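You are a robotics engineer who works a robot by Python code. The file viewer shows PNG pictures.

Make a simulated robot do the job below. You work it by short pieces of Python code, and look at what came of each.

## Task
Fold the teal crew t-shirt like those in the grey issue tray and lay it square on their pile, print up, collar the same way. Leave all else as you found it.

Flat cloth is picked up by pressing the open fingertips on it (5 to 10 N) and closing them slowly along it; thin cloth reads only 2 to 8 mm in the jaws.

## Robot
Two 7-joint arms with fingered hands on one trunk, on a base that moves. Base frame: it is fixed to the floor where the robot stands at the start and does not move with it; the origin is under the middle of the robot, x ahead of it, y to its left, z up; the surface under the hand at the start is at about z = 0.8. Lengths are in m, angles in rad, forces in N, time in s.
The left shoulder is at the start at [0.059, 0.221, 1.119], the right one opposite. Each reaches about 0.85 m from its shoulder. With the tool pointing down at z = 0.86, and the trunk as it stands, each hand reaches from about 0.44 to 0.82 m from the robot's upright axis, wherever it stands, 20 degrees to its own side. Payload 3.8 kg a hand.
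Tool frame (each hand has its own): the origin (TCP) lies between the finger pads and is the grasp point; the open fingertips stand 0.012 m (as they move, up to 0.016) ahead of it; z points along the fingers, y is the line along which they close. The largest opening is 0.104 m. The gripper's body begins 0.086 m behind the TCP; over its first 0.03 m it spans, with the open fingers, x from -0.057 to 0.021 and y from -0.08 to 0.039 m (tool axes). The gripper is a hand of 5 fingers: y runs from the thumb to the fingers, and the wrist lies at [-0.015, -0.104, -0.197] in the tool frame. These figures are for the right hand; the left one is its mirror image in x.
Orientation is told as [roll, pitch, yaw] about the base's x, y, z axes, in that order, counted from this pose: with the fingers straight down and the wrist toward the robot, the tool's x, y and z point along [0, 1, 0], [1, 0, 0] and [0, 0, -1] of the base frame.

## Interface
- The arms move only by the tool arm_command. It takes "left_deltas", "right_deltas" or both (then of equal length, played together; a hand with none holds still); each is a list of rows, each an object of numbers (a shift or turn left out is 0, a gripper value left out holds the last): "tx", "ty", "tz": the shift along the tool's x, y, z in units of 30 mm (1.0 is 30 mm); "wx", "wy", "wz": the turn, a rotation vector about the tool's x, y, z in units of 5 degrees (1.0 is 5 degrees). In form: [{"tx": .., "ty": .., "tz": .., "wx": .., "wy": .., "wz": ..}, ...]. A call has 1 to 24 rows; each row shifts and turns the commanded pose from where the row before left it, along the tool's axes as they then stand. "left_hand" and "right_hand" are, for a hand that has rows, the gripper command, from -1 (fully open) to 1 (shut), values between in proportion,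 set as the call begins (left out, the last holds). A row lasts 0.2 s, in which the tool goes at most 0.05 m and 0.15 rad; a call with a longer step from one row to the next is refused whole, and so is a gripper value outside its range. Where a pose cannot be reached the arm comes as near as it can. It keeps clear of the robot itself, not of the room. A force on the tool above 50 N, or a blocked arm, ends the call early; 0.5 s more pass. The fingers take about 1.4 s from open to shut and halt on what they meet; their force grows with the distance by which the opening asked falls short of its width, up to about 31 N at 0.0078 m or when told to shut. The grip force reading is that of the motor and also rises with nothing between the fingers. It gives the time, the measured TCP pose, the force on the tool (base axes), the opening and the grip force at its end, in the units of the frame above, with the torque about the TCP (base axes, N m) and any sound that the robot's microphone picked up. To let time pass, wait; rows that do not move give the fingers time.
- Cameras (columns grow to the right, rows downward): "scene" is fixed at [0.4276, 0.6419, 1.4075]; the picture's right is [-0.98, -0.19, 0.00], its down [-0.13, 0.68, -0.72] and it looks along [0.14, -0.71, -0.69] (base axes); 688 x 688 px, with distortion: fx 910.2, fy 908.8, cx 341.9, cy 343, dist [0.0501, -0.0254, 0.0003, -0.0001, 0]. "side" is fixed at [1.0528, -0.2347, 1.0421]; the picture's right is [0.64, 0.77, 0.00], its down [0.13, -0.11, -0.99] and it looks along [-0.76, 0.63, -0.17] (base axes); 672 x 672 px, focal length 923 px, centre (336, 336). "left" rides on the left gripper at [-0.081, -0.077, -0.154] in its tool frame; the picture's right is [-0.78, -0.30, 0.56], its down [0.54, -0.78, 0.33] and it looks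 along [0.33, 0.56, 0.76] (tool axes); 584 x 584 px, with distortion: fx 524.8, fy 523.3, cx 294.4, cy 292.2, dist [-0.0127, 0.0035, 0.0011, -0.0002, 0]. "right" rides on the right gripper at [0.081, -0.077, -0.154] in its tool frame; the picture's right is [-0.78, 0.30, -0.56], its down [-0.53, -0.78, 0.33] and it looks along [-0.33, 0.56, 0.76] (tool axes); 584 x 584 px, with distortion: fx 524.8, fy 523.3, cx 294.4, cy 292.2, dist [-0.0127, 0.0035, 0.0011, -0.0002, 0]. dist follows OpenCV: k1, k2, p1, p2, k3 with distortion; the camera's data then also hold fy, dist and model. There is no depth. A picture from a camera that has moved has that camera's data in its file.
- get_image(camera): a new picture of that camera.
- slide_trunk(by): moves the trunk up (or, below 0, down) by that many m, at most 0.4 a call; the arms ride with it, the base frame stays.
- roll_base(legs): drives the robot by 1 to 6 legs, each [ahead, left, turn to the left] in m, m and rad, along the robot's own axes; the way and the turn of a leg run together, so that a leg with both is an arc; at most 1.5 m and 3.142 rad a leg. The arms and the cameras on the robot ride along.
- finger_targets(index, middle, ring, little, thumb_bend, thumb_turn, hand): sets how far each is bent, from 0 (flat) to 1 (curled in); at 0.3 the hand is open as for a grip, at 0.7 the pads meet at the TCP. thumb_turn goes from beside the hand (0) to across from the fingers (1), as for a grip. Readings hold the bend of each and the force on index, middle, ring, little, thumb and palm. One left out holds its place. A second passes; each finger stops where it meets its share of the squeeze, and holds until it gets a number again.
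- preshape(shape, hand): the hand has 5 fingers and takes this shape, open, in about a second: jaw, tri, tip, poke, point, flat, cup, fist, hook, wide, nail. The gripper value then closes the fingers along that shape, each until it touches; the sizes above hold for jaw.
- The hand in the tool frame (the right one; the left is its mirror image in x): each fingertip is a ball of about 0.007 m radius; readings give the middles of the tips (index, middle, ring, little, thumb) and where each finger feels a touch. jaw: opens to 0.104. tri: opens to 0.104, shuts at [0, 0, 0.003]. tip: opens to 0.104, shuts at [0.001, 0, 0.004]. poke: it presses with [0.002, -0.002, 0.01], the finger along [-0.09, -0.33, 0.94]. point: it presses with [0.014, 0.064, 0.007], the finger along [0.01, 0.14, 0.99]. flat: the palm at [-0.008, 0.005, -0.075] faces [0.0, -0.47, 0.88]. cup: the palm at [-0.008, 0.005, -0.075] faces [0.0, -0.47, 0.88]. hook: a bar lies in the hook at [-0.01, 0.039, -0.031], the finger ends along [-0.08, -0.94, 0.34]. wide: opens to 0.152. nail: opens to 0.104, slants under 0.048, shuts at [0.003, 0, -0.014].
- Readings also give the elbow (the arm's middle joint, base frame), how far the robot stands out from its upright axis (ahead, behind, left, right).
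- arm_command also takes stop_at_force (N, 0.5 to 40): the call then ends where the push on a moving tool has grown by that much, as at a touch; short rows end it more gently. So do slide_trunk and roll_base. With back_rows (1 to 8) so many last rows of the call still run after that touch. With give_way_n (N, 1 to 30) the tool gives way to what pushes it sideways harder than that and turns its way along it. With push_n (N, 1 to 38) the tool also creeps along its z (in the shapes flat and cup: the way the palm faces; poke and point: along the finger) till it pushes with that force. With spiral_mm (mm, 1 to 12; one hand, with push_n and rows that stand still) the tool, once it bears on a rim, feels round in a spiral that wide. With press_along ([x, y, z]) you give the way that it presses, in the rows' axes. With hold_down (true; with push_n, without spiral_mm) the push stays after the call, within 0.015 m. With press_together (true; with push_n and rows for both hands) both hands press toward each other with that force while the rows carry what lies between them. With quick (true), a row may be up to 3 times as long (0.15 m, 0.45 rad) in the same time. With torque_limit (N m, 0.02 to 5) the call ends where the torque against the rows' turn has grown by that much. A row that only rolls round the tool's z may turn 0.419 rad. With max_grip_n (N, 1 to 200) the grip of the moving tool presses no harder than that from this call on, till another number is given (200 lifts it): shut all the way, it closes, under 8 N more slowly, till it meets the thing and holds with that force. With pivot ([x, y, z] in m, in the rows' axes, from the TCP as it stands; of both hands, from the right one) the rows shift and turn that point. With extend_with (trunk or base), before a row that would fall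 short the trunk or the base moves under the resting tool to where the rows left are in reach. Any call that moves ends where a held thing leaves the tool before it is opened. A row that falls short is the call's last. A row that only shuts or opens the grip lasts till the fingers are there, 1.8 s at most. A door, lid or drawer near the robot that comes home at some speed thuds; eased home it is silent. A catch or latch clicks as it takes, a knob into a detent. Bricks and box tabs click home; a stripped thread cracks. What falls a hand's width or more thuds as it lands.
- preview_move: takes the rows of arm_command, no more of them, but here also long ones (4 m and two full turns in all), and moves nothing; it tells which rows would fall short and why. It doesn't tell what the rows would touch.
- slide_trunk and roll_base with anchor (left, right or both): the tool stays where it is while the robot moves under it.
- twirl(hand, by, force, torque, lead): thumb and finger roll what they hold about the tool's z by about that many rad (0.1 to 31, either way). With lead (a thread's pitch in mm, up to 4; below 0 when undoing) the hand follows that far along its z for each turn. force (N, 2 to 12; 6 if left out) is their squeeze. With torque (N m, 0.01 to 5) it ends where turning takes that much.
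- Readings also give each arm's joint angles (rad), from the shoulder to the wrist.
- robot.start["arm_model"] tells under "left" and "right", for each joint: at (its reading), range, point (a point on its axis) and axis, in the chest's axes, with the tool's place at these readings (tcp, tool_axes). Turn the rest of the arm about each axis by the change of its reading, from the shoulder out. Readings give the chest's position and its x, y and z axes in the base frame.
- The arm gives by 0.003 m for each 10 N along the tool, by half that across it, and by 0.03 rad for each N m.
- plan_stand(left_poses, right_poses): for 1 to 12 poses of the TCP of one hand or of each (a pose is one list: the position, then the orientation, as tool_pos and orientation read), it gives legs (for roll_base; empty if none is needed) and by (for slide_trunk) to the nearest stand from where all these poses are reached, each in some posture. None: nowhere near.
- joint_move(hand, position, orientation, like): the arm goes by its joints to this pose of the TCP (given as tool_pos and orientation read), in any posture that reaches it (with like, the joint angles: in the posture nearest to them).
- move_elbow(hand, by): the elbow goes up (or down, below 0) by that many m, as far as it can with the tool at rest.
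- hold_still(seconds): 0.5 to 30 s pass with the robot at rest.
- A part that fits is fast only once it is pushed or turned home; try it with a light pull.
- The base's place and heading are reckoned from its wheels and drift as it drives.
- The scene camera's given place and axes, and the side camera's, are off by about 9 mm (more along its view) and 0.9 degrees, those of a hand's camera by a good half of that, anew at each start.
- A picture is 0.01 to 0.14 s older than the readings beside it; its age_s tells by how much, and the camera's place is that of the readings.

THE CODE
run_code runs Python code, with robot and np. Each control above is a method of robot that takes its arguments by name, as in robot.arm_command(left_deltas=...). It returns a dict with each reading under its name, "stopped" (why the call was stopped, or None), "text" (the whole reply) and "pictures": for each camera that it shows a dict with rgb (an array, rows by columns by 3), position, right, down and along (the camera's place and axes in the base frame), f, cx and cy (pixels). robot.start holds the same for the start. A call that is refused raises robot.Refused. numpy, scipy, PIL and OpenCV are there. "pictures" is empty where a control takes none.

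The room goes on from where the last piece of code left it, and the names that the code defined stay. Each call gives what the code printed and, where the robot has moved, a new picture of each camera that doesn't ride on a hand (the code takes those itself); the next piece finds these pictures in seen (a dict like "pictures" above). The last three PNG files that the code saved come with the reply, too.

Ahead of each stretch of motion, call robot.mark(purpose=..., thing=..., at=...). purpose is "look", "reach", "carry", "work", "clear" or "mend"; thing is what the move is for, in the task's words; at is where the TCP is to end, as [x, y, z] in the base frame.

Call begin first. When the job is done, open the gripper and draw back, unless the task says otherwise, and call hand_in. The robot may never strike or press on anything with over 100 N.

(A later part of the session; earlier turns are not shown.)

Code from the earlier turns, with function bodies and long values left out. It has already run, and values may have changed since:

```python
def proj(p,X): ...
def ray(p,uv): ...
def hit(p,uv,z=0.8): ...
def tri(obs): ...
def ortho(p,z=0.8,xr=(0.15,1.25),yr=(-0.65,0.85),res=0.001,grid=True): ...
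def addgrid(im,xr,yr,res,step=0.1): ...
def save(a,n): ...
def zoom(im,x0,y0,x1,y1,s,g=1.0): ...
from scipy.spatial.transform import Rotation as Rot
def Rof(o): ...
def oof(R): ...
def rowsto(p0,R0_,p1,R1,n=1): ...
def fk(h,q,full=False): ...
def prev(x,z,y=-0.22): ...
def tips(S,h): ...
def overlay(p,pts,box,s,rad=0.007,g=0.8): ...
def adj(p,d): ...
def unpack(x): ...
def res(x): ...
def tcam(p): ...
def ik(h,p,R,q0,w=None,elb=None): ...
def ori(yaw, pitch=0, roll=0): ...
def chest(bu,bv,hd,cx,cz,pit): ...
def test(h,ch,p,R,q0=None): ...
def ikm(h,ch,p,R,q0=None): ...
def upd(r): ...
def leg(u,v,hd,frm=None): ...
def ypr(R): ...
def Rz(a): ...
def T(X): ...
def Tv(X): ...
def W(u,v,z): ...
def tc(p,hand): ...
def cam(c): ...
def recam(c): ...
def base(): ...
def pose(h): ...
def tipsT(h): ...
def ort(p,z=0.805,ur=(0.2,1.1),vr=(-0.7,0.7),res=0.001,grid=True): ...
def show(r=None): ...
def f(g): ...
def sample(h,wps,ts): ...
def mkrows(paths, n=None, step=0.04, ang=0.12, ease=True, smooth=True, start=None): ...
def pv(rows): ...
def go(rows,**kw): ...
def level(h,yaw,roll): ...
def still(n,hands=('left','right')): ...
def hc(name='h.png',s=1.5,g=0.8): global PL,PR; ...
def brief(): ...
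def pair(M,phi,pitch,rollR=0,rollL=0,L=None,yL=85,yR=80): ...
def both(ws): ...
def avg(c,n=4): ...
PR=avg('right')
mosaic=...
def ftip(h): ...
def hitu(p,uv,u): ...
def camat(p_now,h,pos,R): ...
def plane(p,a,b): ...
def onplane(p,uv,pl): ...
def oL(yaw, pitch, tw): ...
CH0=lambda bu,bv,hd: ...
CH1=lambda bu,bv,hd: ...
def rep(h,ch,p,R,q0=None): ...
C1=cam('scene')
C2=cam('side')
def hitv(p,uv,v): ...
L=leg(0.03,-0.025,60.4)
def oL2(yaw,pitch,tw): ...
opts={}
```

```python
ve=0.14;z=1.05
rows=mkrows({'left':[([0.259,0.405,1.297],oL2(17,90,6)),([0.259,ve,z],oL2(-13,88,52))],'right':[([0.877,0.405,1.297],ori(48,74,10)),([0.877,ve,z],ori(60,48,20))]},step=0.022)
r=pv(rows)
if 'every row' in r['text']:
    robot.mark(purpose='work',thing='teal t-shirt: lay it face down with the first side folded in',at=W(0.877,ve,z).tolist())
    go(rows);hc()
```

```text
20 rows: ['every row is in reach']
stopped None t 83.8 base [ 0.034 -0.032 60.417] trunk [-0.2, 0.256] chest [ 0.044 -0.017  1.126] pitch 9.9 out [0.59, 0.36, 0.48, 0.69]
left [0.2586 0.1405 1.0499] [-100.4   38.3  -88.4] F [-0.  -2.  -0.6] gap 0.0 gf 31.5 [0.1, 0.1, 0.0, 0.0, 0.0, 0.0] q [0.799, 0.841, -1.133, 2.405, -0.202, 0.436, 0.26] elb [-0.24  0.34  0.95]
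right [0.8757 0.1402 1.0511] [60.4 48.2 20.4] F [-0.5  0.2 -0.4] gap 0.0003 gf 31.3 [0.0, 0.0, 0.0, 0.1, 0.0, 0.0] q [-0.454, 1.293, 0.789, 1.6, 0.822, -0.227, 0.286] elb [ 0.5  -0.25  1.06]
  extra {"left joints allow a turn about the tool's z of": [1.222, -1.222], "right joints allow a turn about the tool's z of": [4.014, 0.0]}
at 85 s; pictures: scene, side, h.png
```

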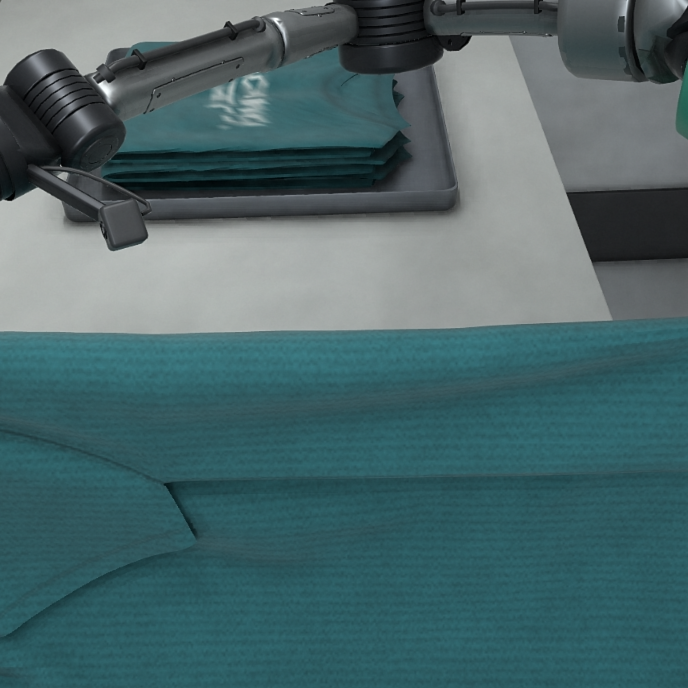

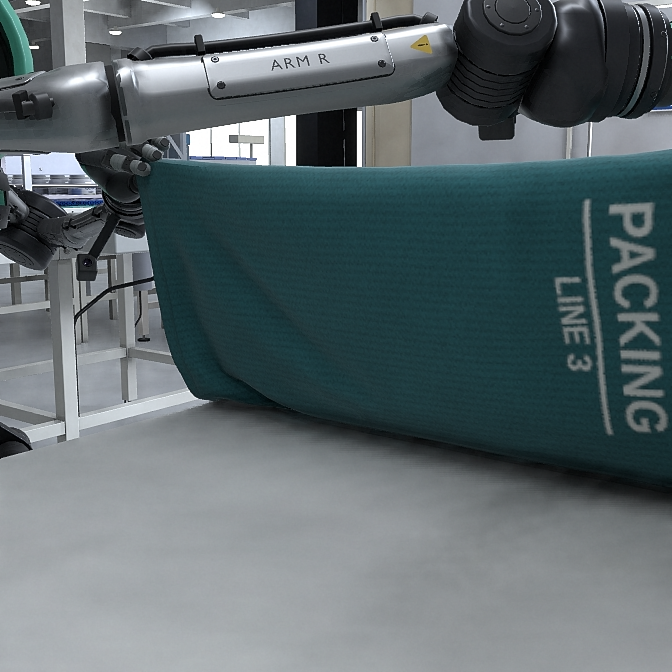

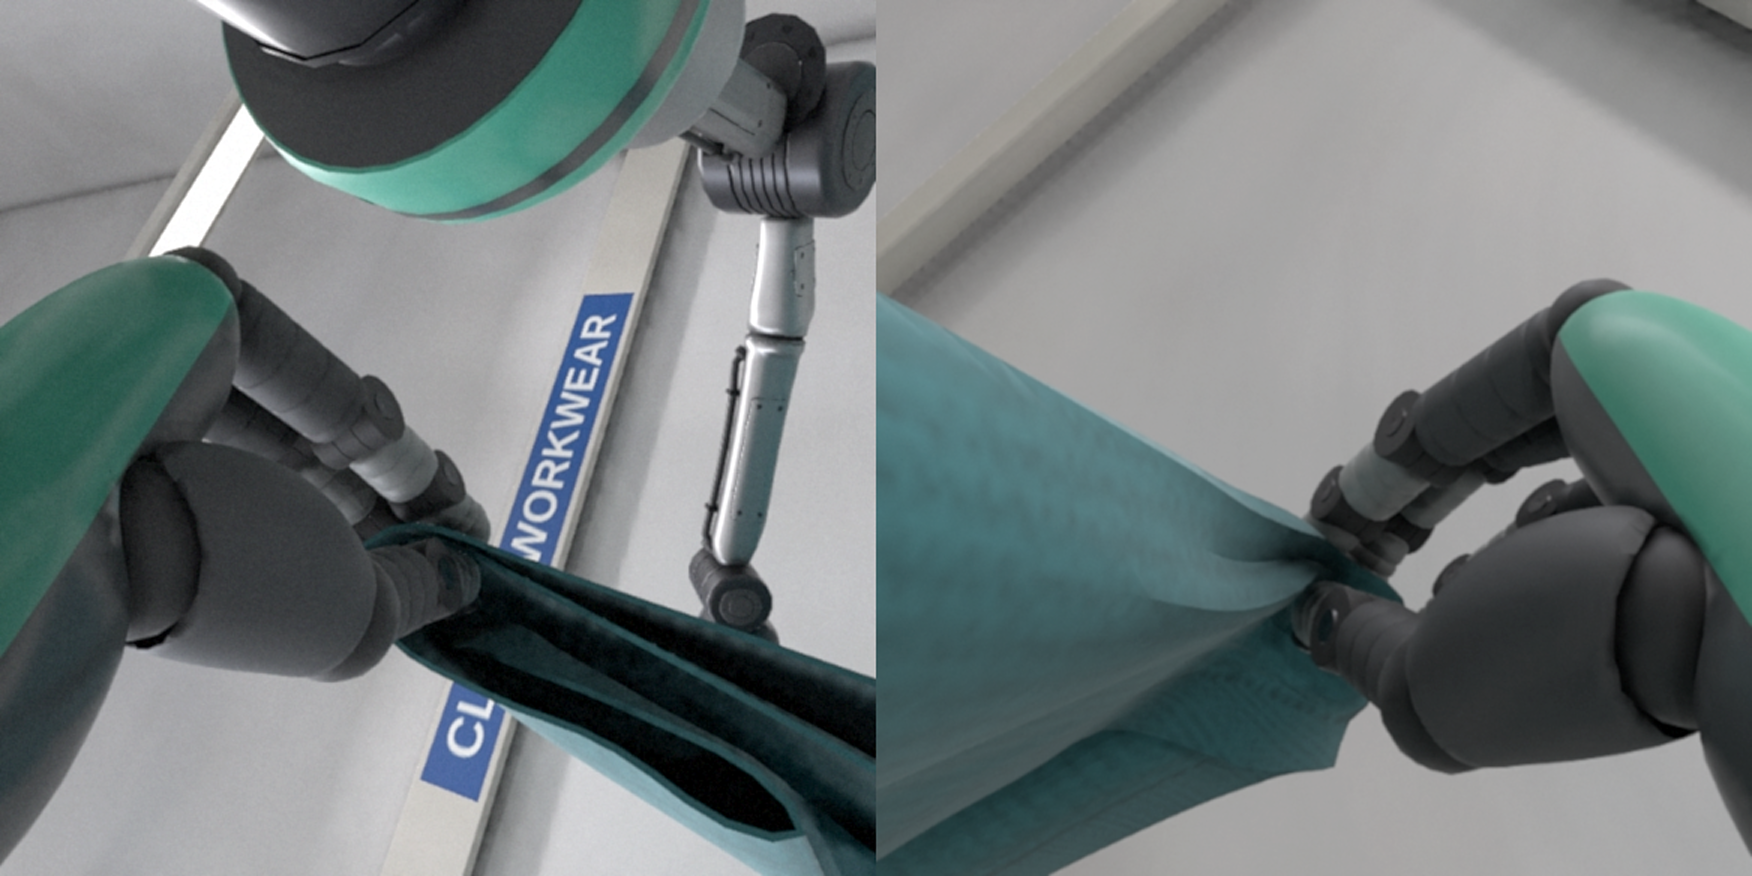

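```python
L=leg(0.03,-0.325,60.4);print(L)
upd(robot.roll_base(legs=[L],anchor='both'));show()
```

```text
[-0.256364902766006, -0.14134873730811667, -0.0002966083739352848]
stopped None t 87.1 base [ 0.032 -0.09  60.417] trunk [-0.2, 0.256] chest [ 0.043 -0.07   1.126] pitch 9.9 out [0.64, 0.38, 0.5, 0.66]
left [0.2584 0.1422 1.0496] [-100.2   37.8  -88.2] F [ 0.2 -2.1 -0.5] gap 0.0 gf 30.7 [0.0, 0.0, 0.0, 0.0, 0.0, 0.1] q [0.836, 0.887, -1.058, 2.288, -0.145, 0.59, 0.302] elb [-0.24  0.3   0.97]
right [0.876  0.1413 1.0502] [59.8 47.9 20. ] F [-1.   0.1 -0.4] gap 0.0003 gf 30.9 [0.0, 0.0, 0.1, 0.0, 0.1, 0.1] q [0.04, 1.389, 0.253, 1.538, 0.485, -0.264, 0.663] elb [ 0.52 -0.27  1.07]
  extra {'cut short': 'leg 1'}
at 87 s; pictures: scene, side
```

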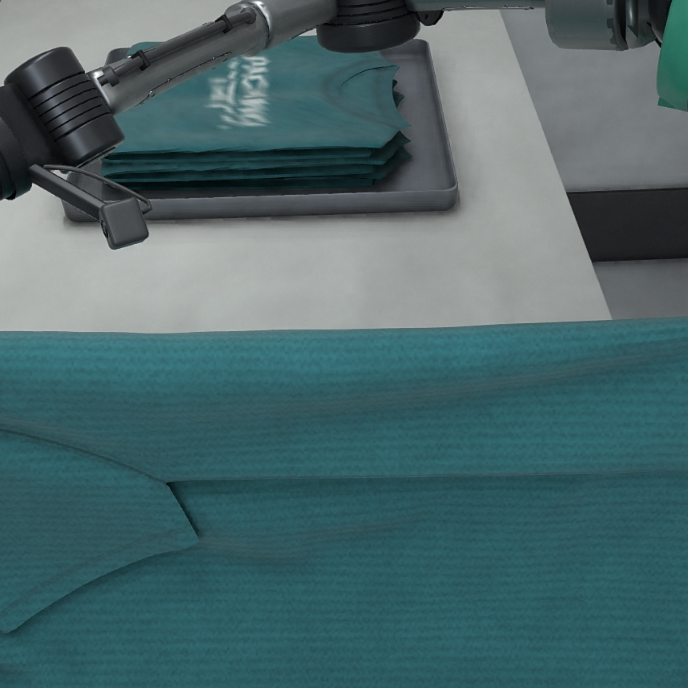

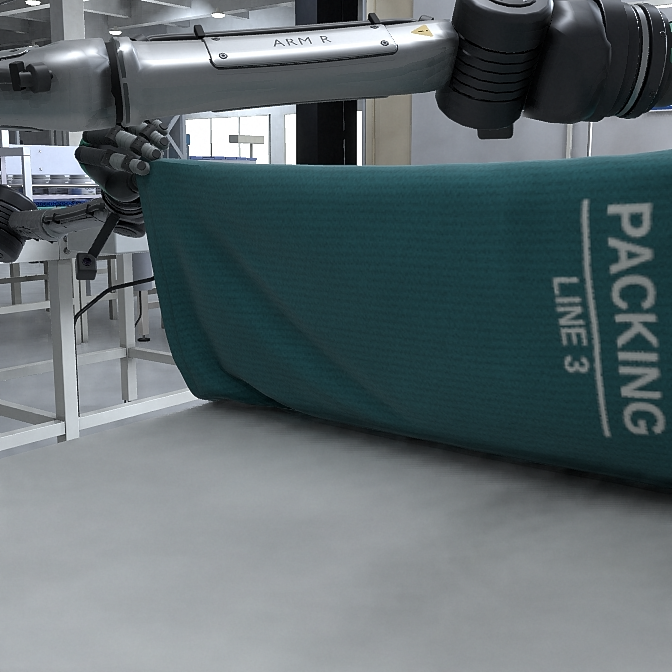

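```python
L=leg(0.03,-0.325,60.4);print(L)
r=upd(robot.roll_base(legs=[L],anchor='both'));show();print([l for l in r['text'].split('\n')][-4:])
```

```text
[-0.20510243565802194, -0.11474705520986224, -0.0002966083739352848]
stopped None t 93.3 base [ 0.028 -0.311 60.245] trunk [-0.2, 0.256] chest [ 0.039 -0.296  1.126] pitch 9.9 out [0.84, 0.33, 0.48, 0.55]
left [0.2587 0.15   1.0491] [-100.4   37.8  -88. ] F [ 0.4 -2.3 -0.6] gap 0.0 gf 30.8 [0.0, 0.1, 0.0, 0.1, 0.0, 0.0] q [1.094, 0.761, -0.976, 1.489, -0.108, 1.211, 0.504] elb [-0.2   0.1   0.99]
right [0.8749 0.1485 1.0498] [59.8 47.6 20.1] F [-1.1 -0.1 -0.3] gap 0.0003 gf 30.3 [0.0, 0.0, 0.1, 0.0, 0.0, 0.1] q [1.335, 0.646, -0.557, 0.775, 0.316, -0.326, 0.222] elb [ 0.51 -0.25  1.05]
['robot x, y, heading: [0.0912, -0.2866, 1.251]', 'stands out: [0.84, 0.33, 0.48, 0.55]', 'chest position: [0.0994, -0.2703, 1.126]', 'chest axes: [[0.3101, 0.9349, -0.1726], [-0.9491, 0.3149, 0.0002], [0.0545, 0.1638, 0.985]]']
at 94 s; pictures: scene, side
```

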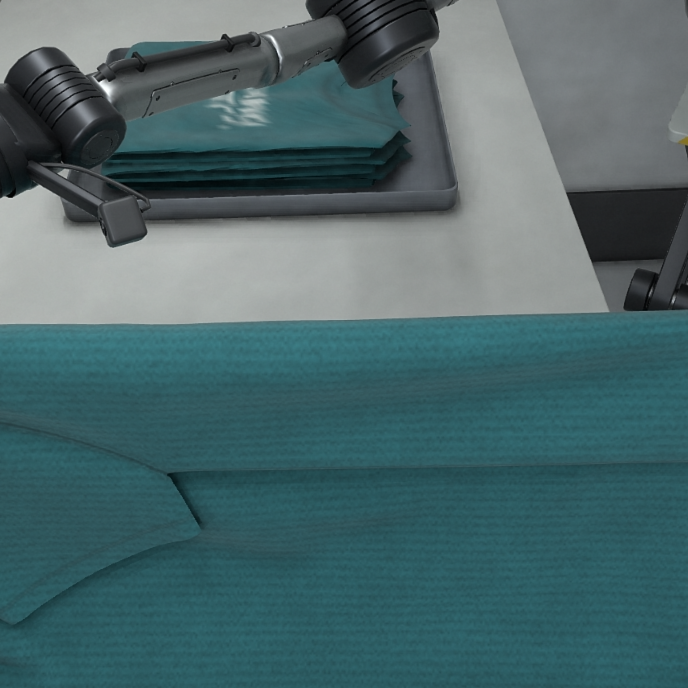

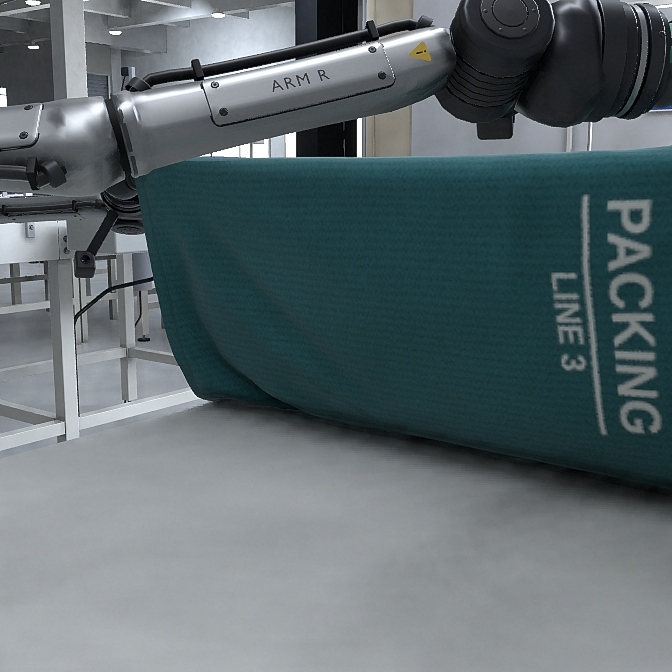

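```python
rows=mkrows({'left':[([0.259,-0.07,0.86],oL2(-10,88,62))],'right':[([0.877,-0.07,0.86],ori(74,26,24))]},step=0.02)
r=pv(rows)
if 'every row' in r['text']:
    robot.mark(purpose='work',thing='teal t-shirt: lay it face down with the first side folded in',at=W(0.877,-0.07,0.86).tolist())
    go(rows);hc()
    C1=cam('scene');C2=cam('side');save(mosaic([C1,C2],vr=(-0.25,0.6)),'o2.png')
```

```text
16 rows: ['every row is in reach']
stopped None t 97.7 base [ 0.028 -0.31  60.245] trunk [-0.2, 0.256] chest [ 0.039 -0.297  1.126] pitch 9.9 out [0.66, 0.33, 0.48, 0.66]
left [ 0.2588 -0.0704  0.8599] [-97.7  27.9 -88.8] F [-0.1 -1.9 -0.1] gap 0.0 gf 31.0 [0.0, 0.1, 0.0, 0.0, 0.0, 0.1] q [0.571, 0.754, -1.127, 1.874, -0.36, 0.887, -0.082] elb [-0.24  0.02  0.91]
right [ 0.8774 -0.0707  0.8606] [73.9 26.2 23.9] F [-0.9  0.6 -0.1] gap 0.0006 gf 31.1 [0.0, 0.1, 0.0, 0.1, 0.1, 0.0] q [0.855, 1.29, -0.831, 1.145, 1.854, -0.216, -0.864] elb [ 0.53 -0.44  1.05]
  extra {"left joints allow a turn about the tool's z of": [2.094, -2.618], "right joints allow a turn about the tool's z of": [0.0, -0.873]}
at 98 s; pictures: scene, side, h.png, o2.png
```

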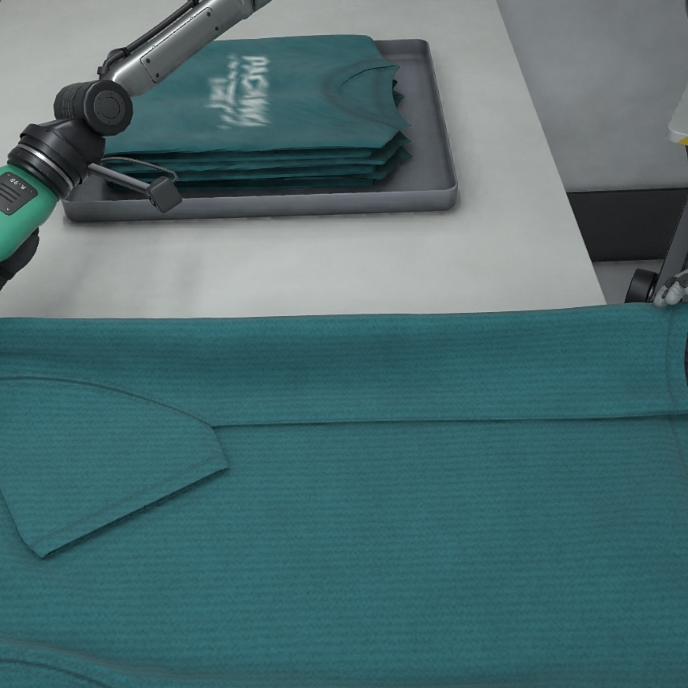

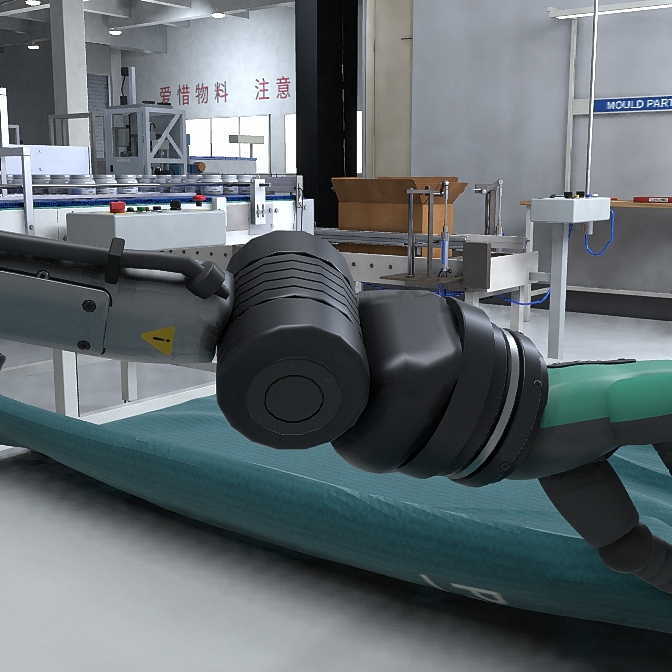

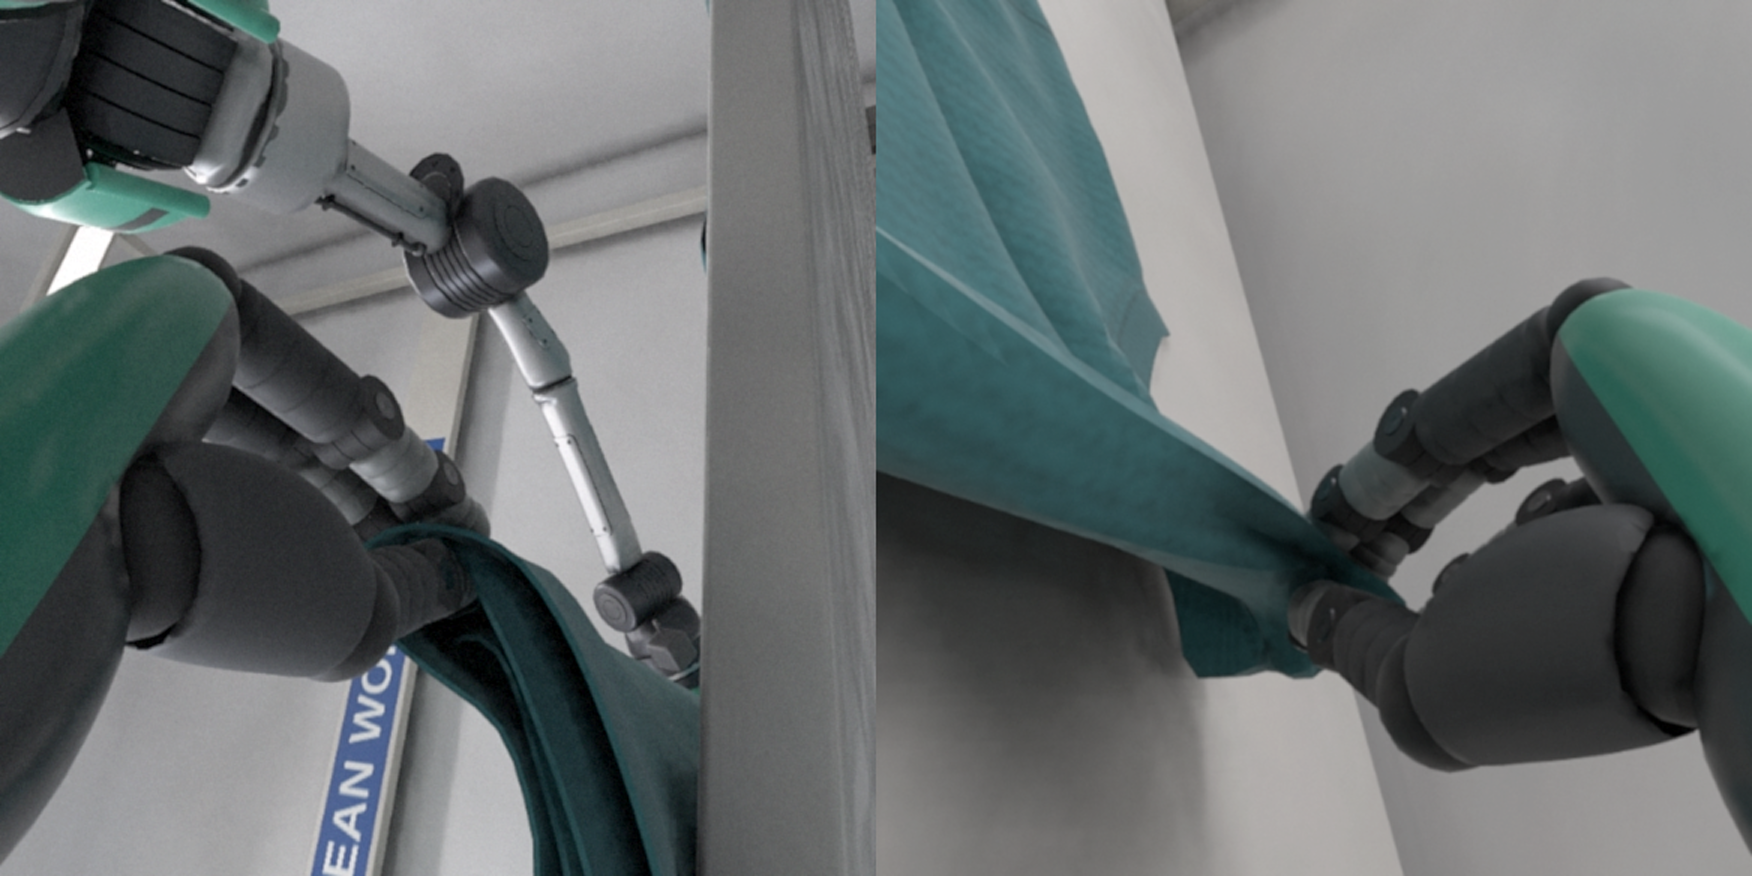

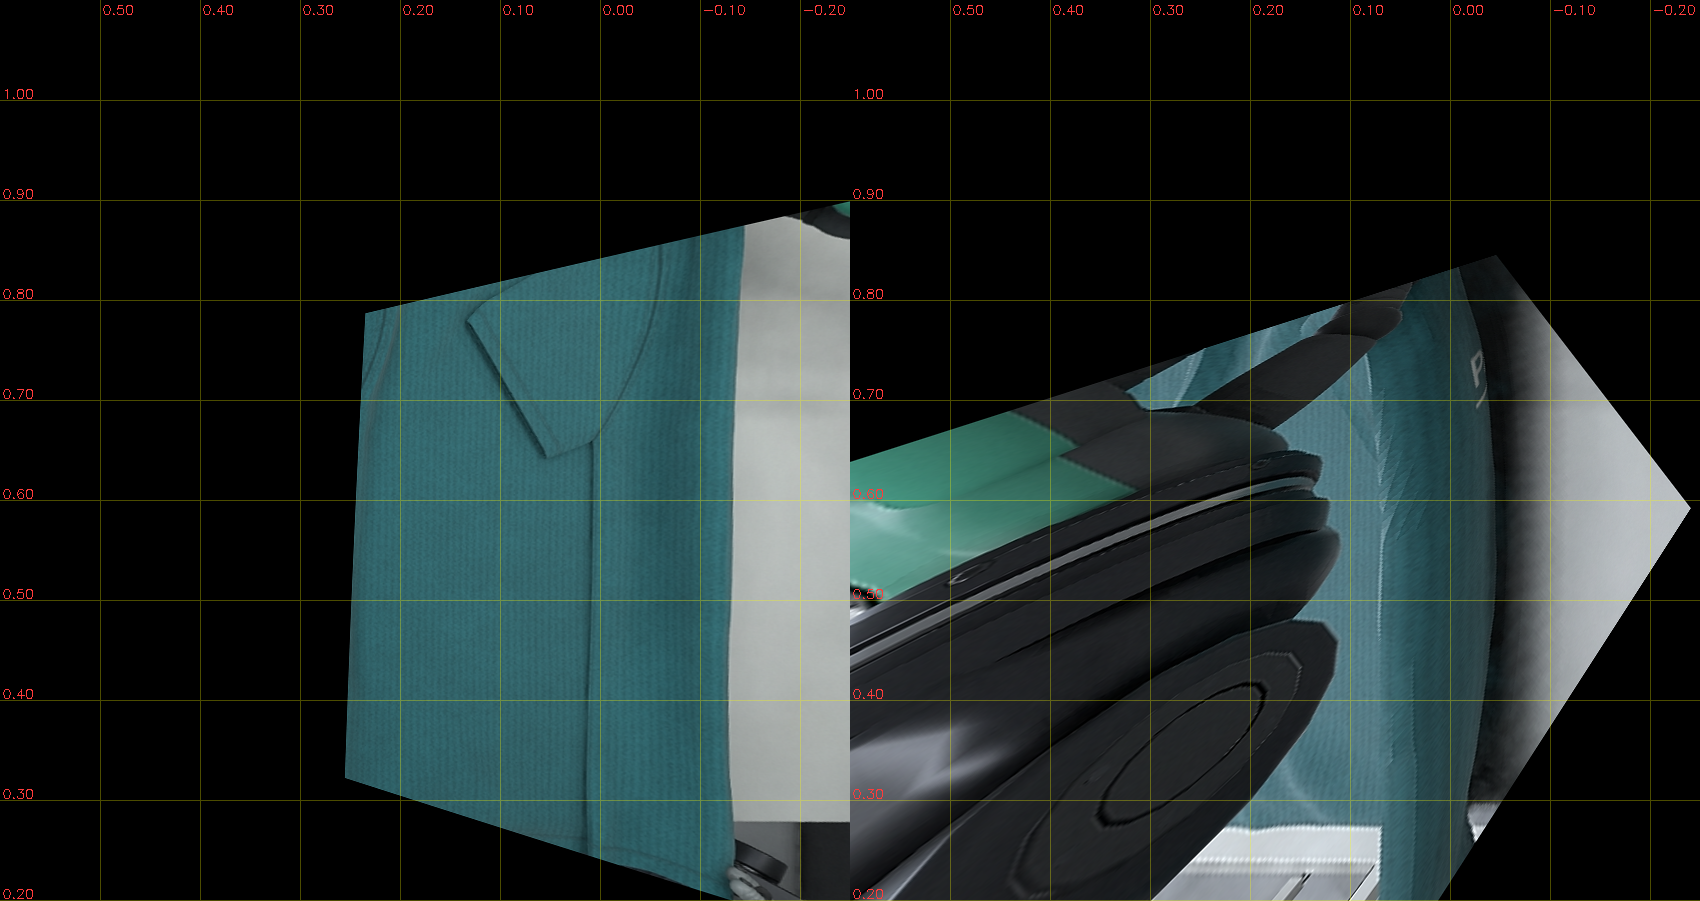

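```python
rows=mkrows({'left':[([0.259,-0.105,0.835],oL2(-10,88,62)),([0.259,-0.128,0.818],oL2(-10,88,64))],'right':[([0.878,-0.105,0.838],ori(76,26,22)),([0.879,-0.128,0.822],ori(78,26,20))]},step=0.015)
r=pv(rows)
if 'every row' in r['text']:
    robot.mark(purpose='work',thing='teal t-shirt: lay it face down with the first side folded in',at=W(0.879,-0.128,0.822).tolist())
    go(rows);hc()
    C1=cam('scene');C2=cam('side');save(mosaic([C1,PR],vr=(-0.25,0.6)),'o2.png')
    save(overlay(C1,tipsT('left'),(600,240,688,340),8),'z1.png')
```

```text
6 rows: ['every row is in reach']
stopped None t 99.8 base [ 0.028 -0.31  60.245] trunk [-0.2, 0.256] chest [ 0.039 -0.297  1.126] pitch 9.9 out [0.62, 0.33, 0.46, 0.7]
left [ 0.2593 -0.1272  0.8181] [-97.7  26.1 -89.4] F [-0.3 -1.7  0.9] gap 0.0 gf 30.7 [0.1, 0.1, 0.0, 0.0, 0.0, 0.0] q [0.463, 0.686, -1.189, 1.848, -0.435, 0.845, -0.218] elb [-0.23 -0.    0.89]
right [ 0.8784 -0.128   0.8222] [78.2 26.2 20.3] F [-0.8  0.4  0.2] gap 0.0006 gf 31.2 [0.1, 0.1, 0.1, 0.0, 0.1, 0.1] q [0.464, 1.218, -0.346, 1.011, 2.328, -0.457, -1.51] elb [ 0.51 -0.46  1.02]
  extra {"left joints allow a turn about the tool's z of": [1.047, -1.222], "right joints allow a turn about the tool's z of": [0.698, -0.524]}
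at 100 s; pictures: scene, side, h.png, o2.png, z1.png
```

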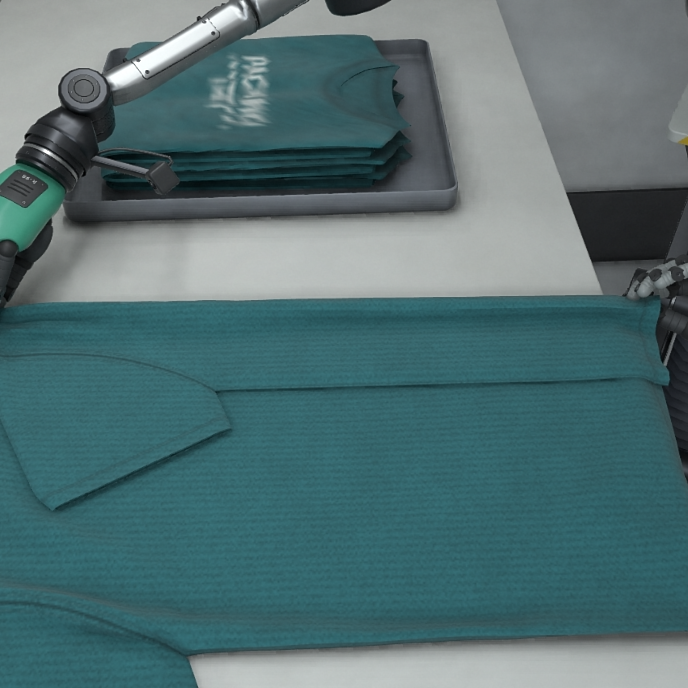

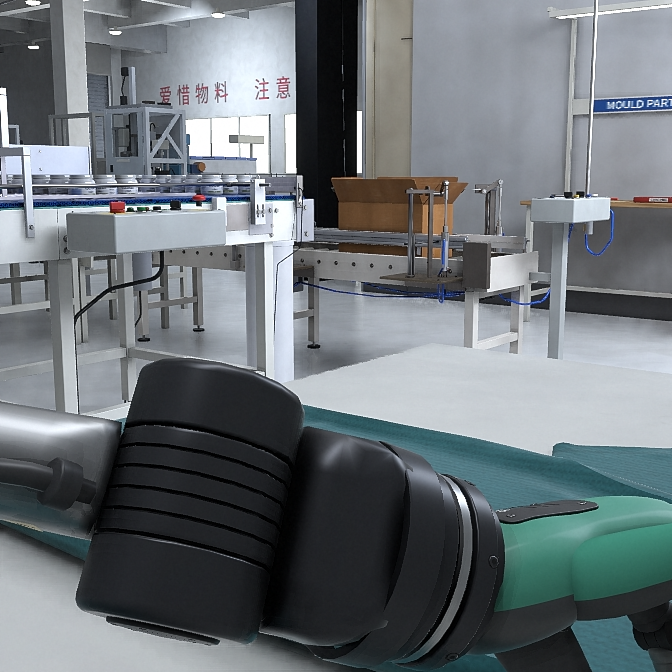

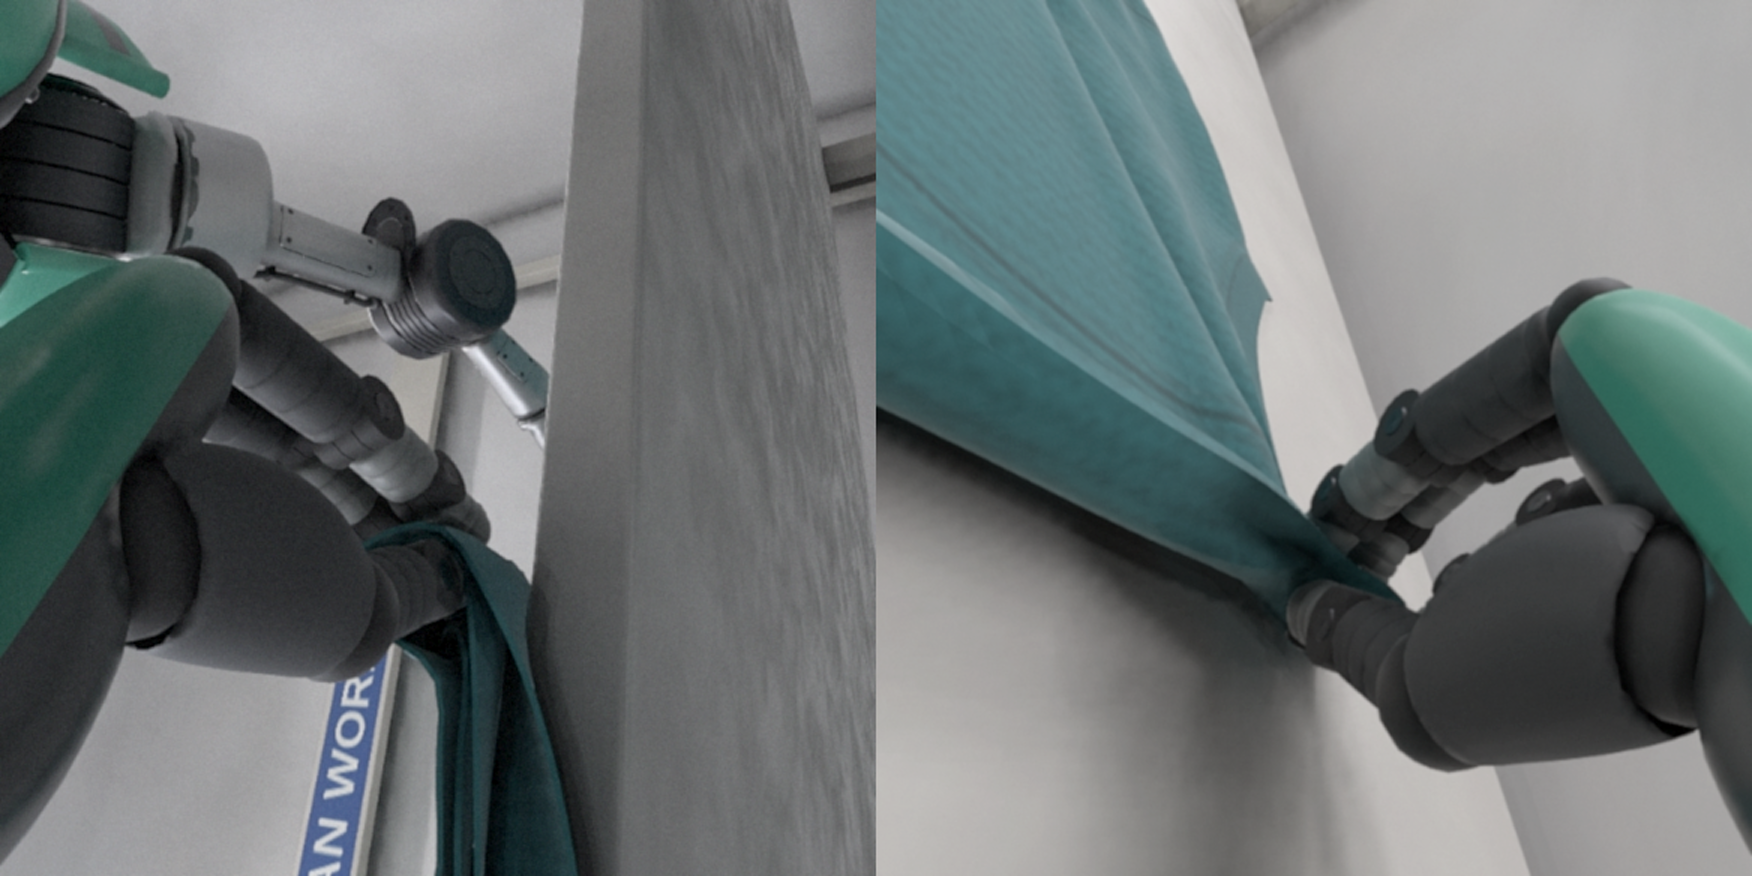

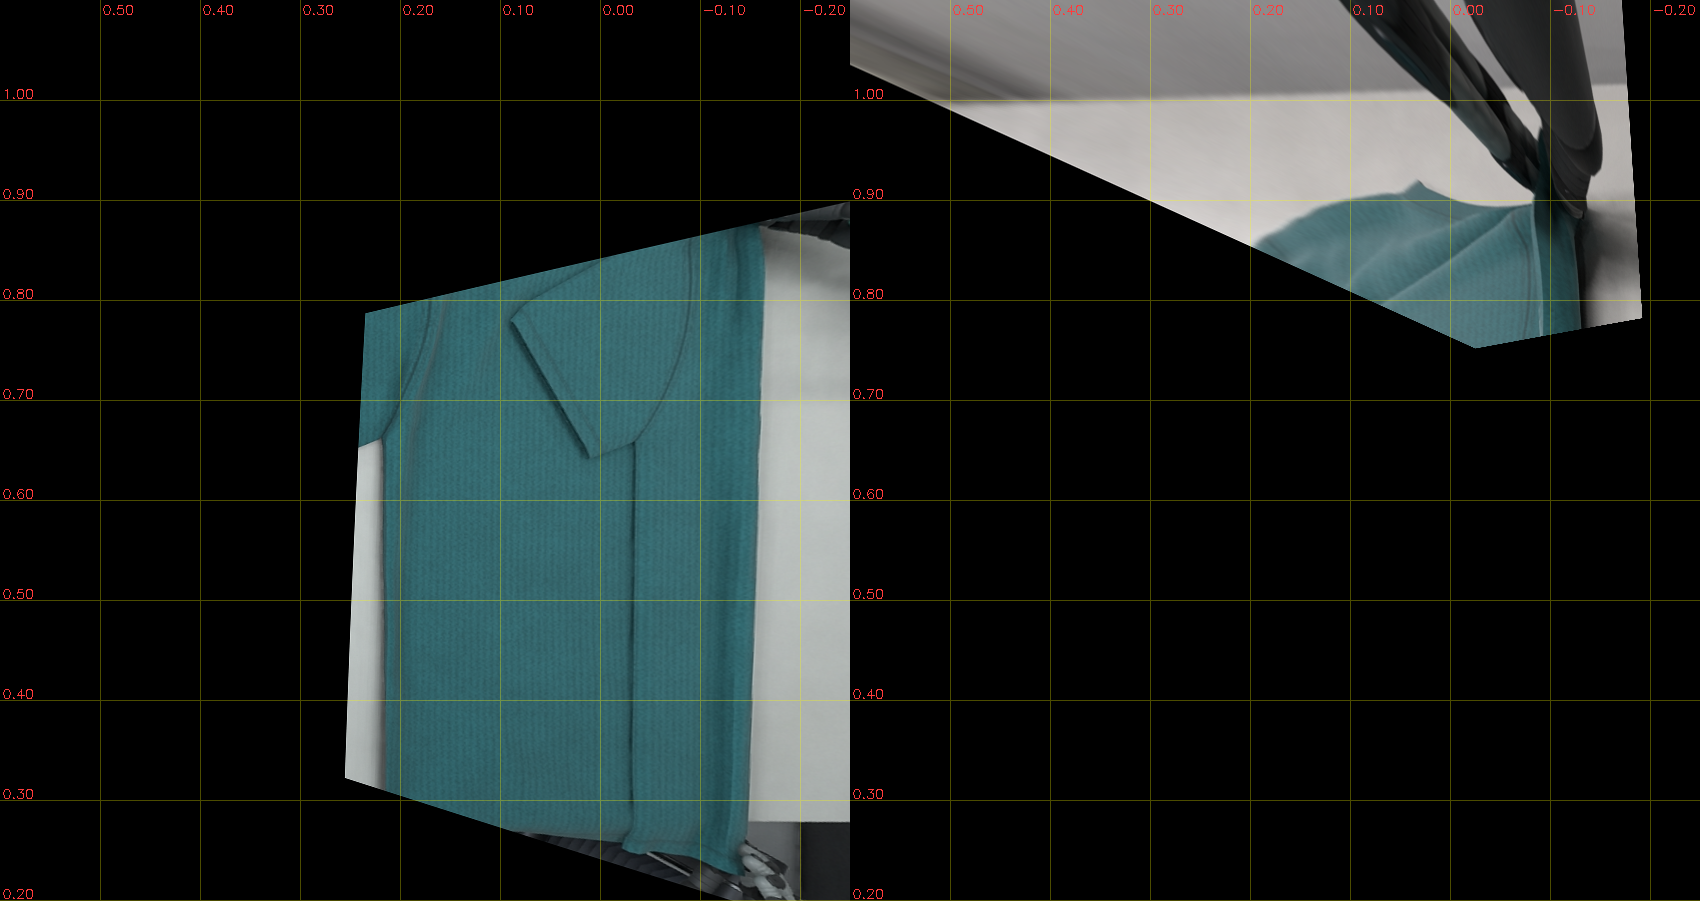

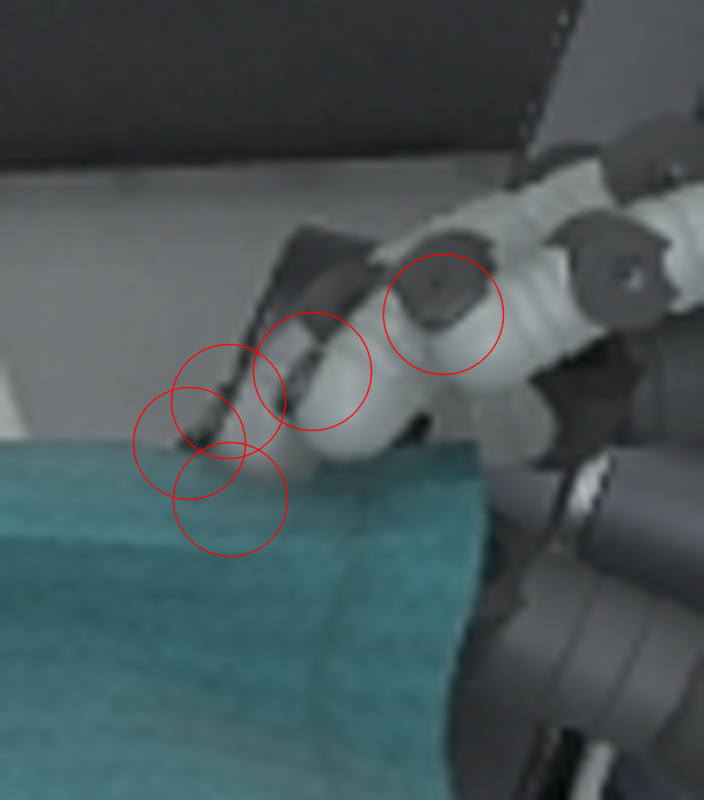

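```python
robot.mark(purpose='clear',thing='teal t-shirt: first fold',at=W(0.87,-0.13,0.88).tolist())
upd(robot.arm_command(**still(2),left_hand=0.6,right_hand=0.4));brief()
pL,RL=pose('left');pR,RR=pose('right')
rows=mkrows({'left':[(pL+[-0.03,0.002,-0.002],RL),(pL+[-0.06,0.01,0.0],RL)],'right':[(pR+[0,-0.012,0.022],RR),(pR+[-0.01,-0.01,0.07],ori(76,18,20))]},n=6)
r=pv(rows)
if 'every row' in r['text']:
    go(rows);hc()
    C1=cam('scene');C2=cam('side');save(mosaic([C1,PR],z=0.808,vr=(-0.25,0.6)),'o2.png')
```

```text
l z0.8182 F[-0.8 -2.1  0.3] gap 0.0216 gf 0.2 | r z0.8219 F[-0.1  0.2  0.2] gap 0.0312 gf 0.1 None
6 rows: ['every row is in reach']
stopped None t 103.3 base [ 0.028 -0.31  60.245] trunk [-0.2, 0.256] chest [ 0.039 -0.297  1.126] pitch 9.9 out [0.62, 0.33, 0.5, 0.69]
left [ 0.1996 -0.1179  0.8179] [-97.7  26.2 -89.4] F [-0.9 -2.3  0.3] gap 0.0219 gf 0.1 [0.1, 0.0, 0.0, 0.1, 0.1, 0.0] q [0.393, 0.873, -1.161, 1.946, -0.363, 0.92, -0.3] elb [-0.28 -0.    0.92]
right [ 0.8686 -0.138   0.8918] [76.1 17.8 20.1] F [-0.2  0.2  0. ] gap 0.0309 gf 0.1 [0.0, 0.0, 0.1, 0.0, 0.0, 0.0] q [0.637, 1.47, -0.585, 1.222, 1.99, -0.473, -0.946] elb [ 0.52 -0.48  1.09]
  extra {"left joints allow a turn about the tool's z of": [1.222, -1.047], "right joints allow a turn about the tool's z of": [0.0, -0.873]}
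at 103 s; pictures: scene, side, h.png, o2.png
```

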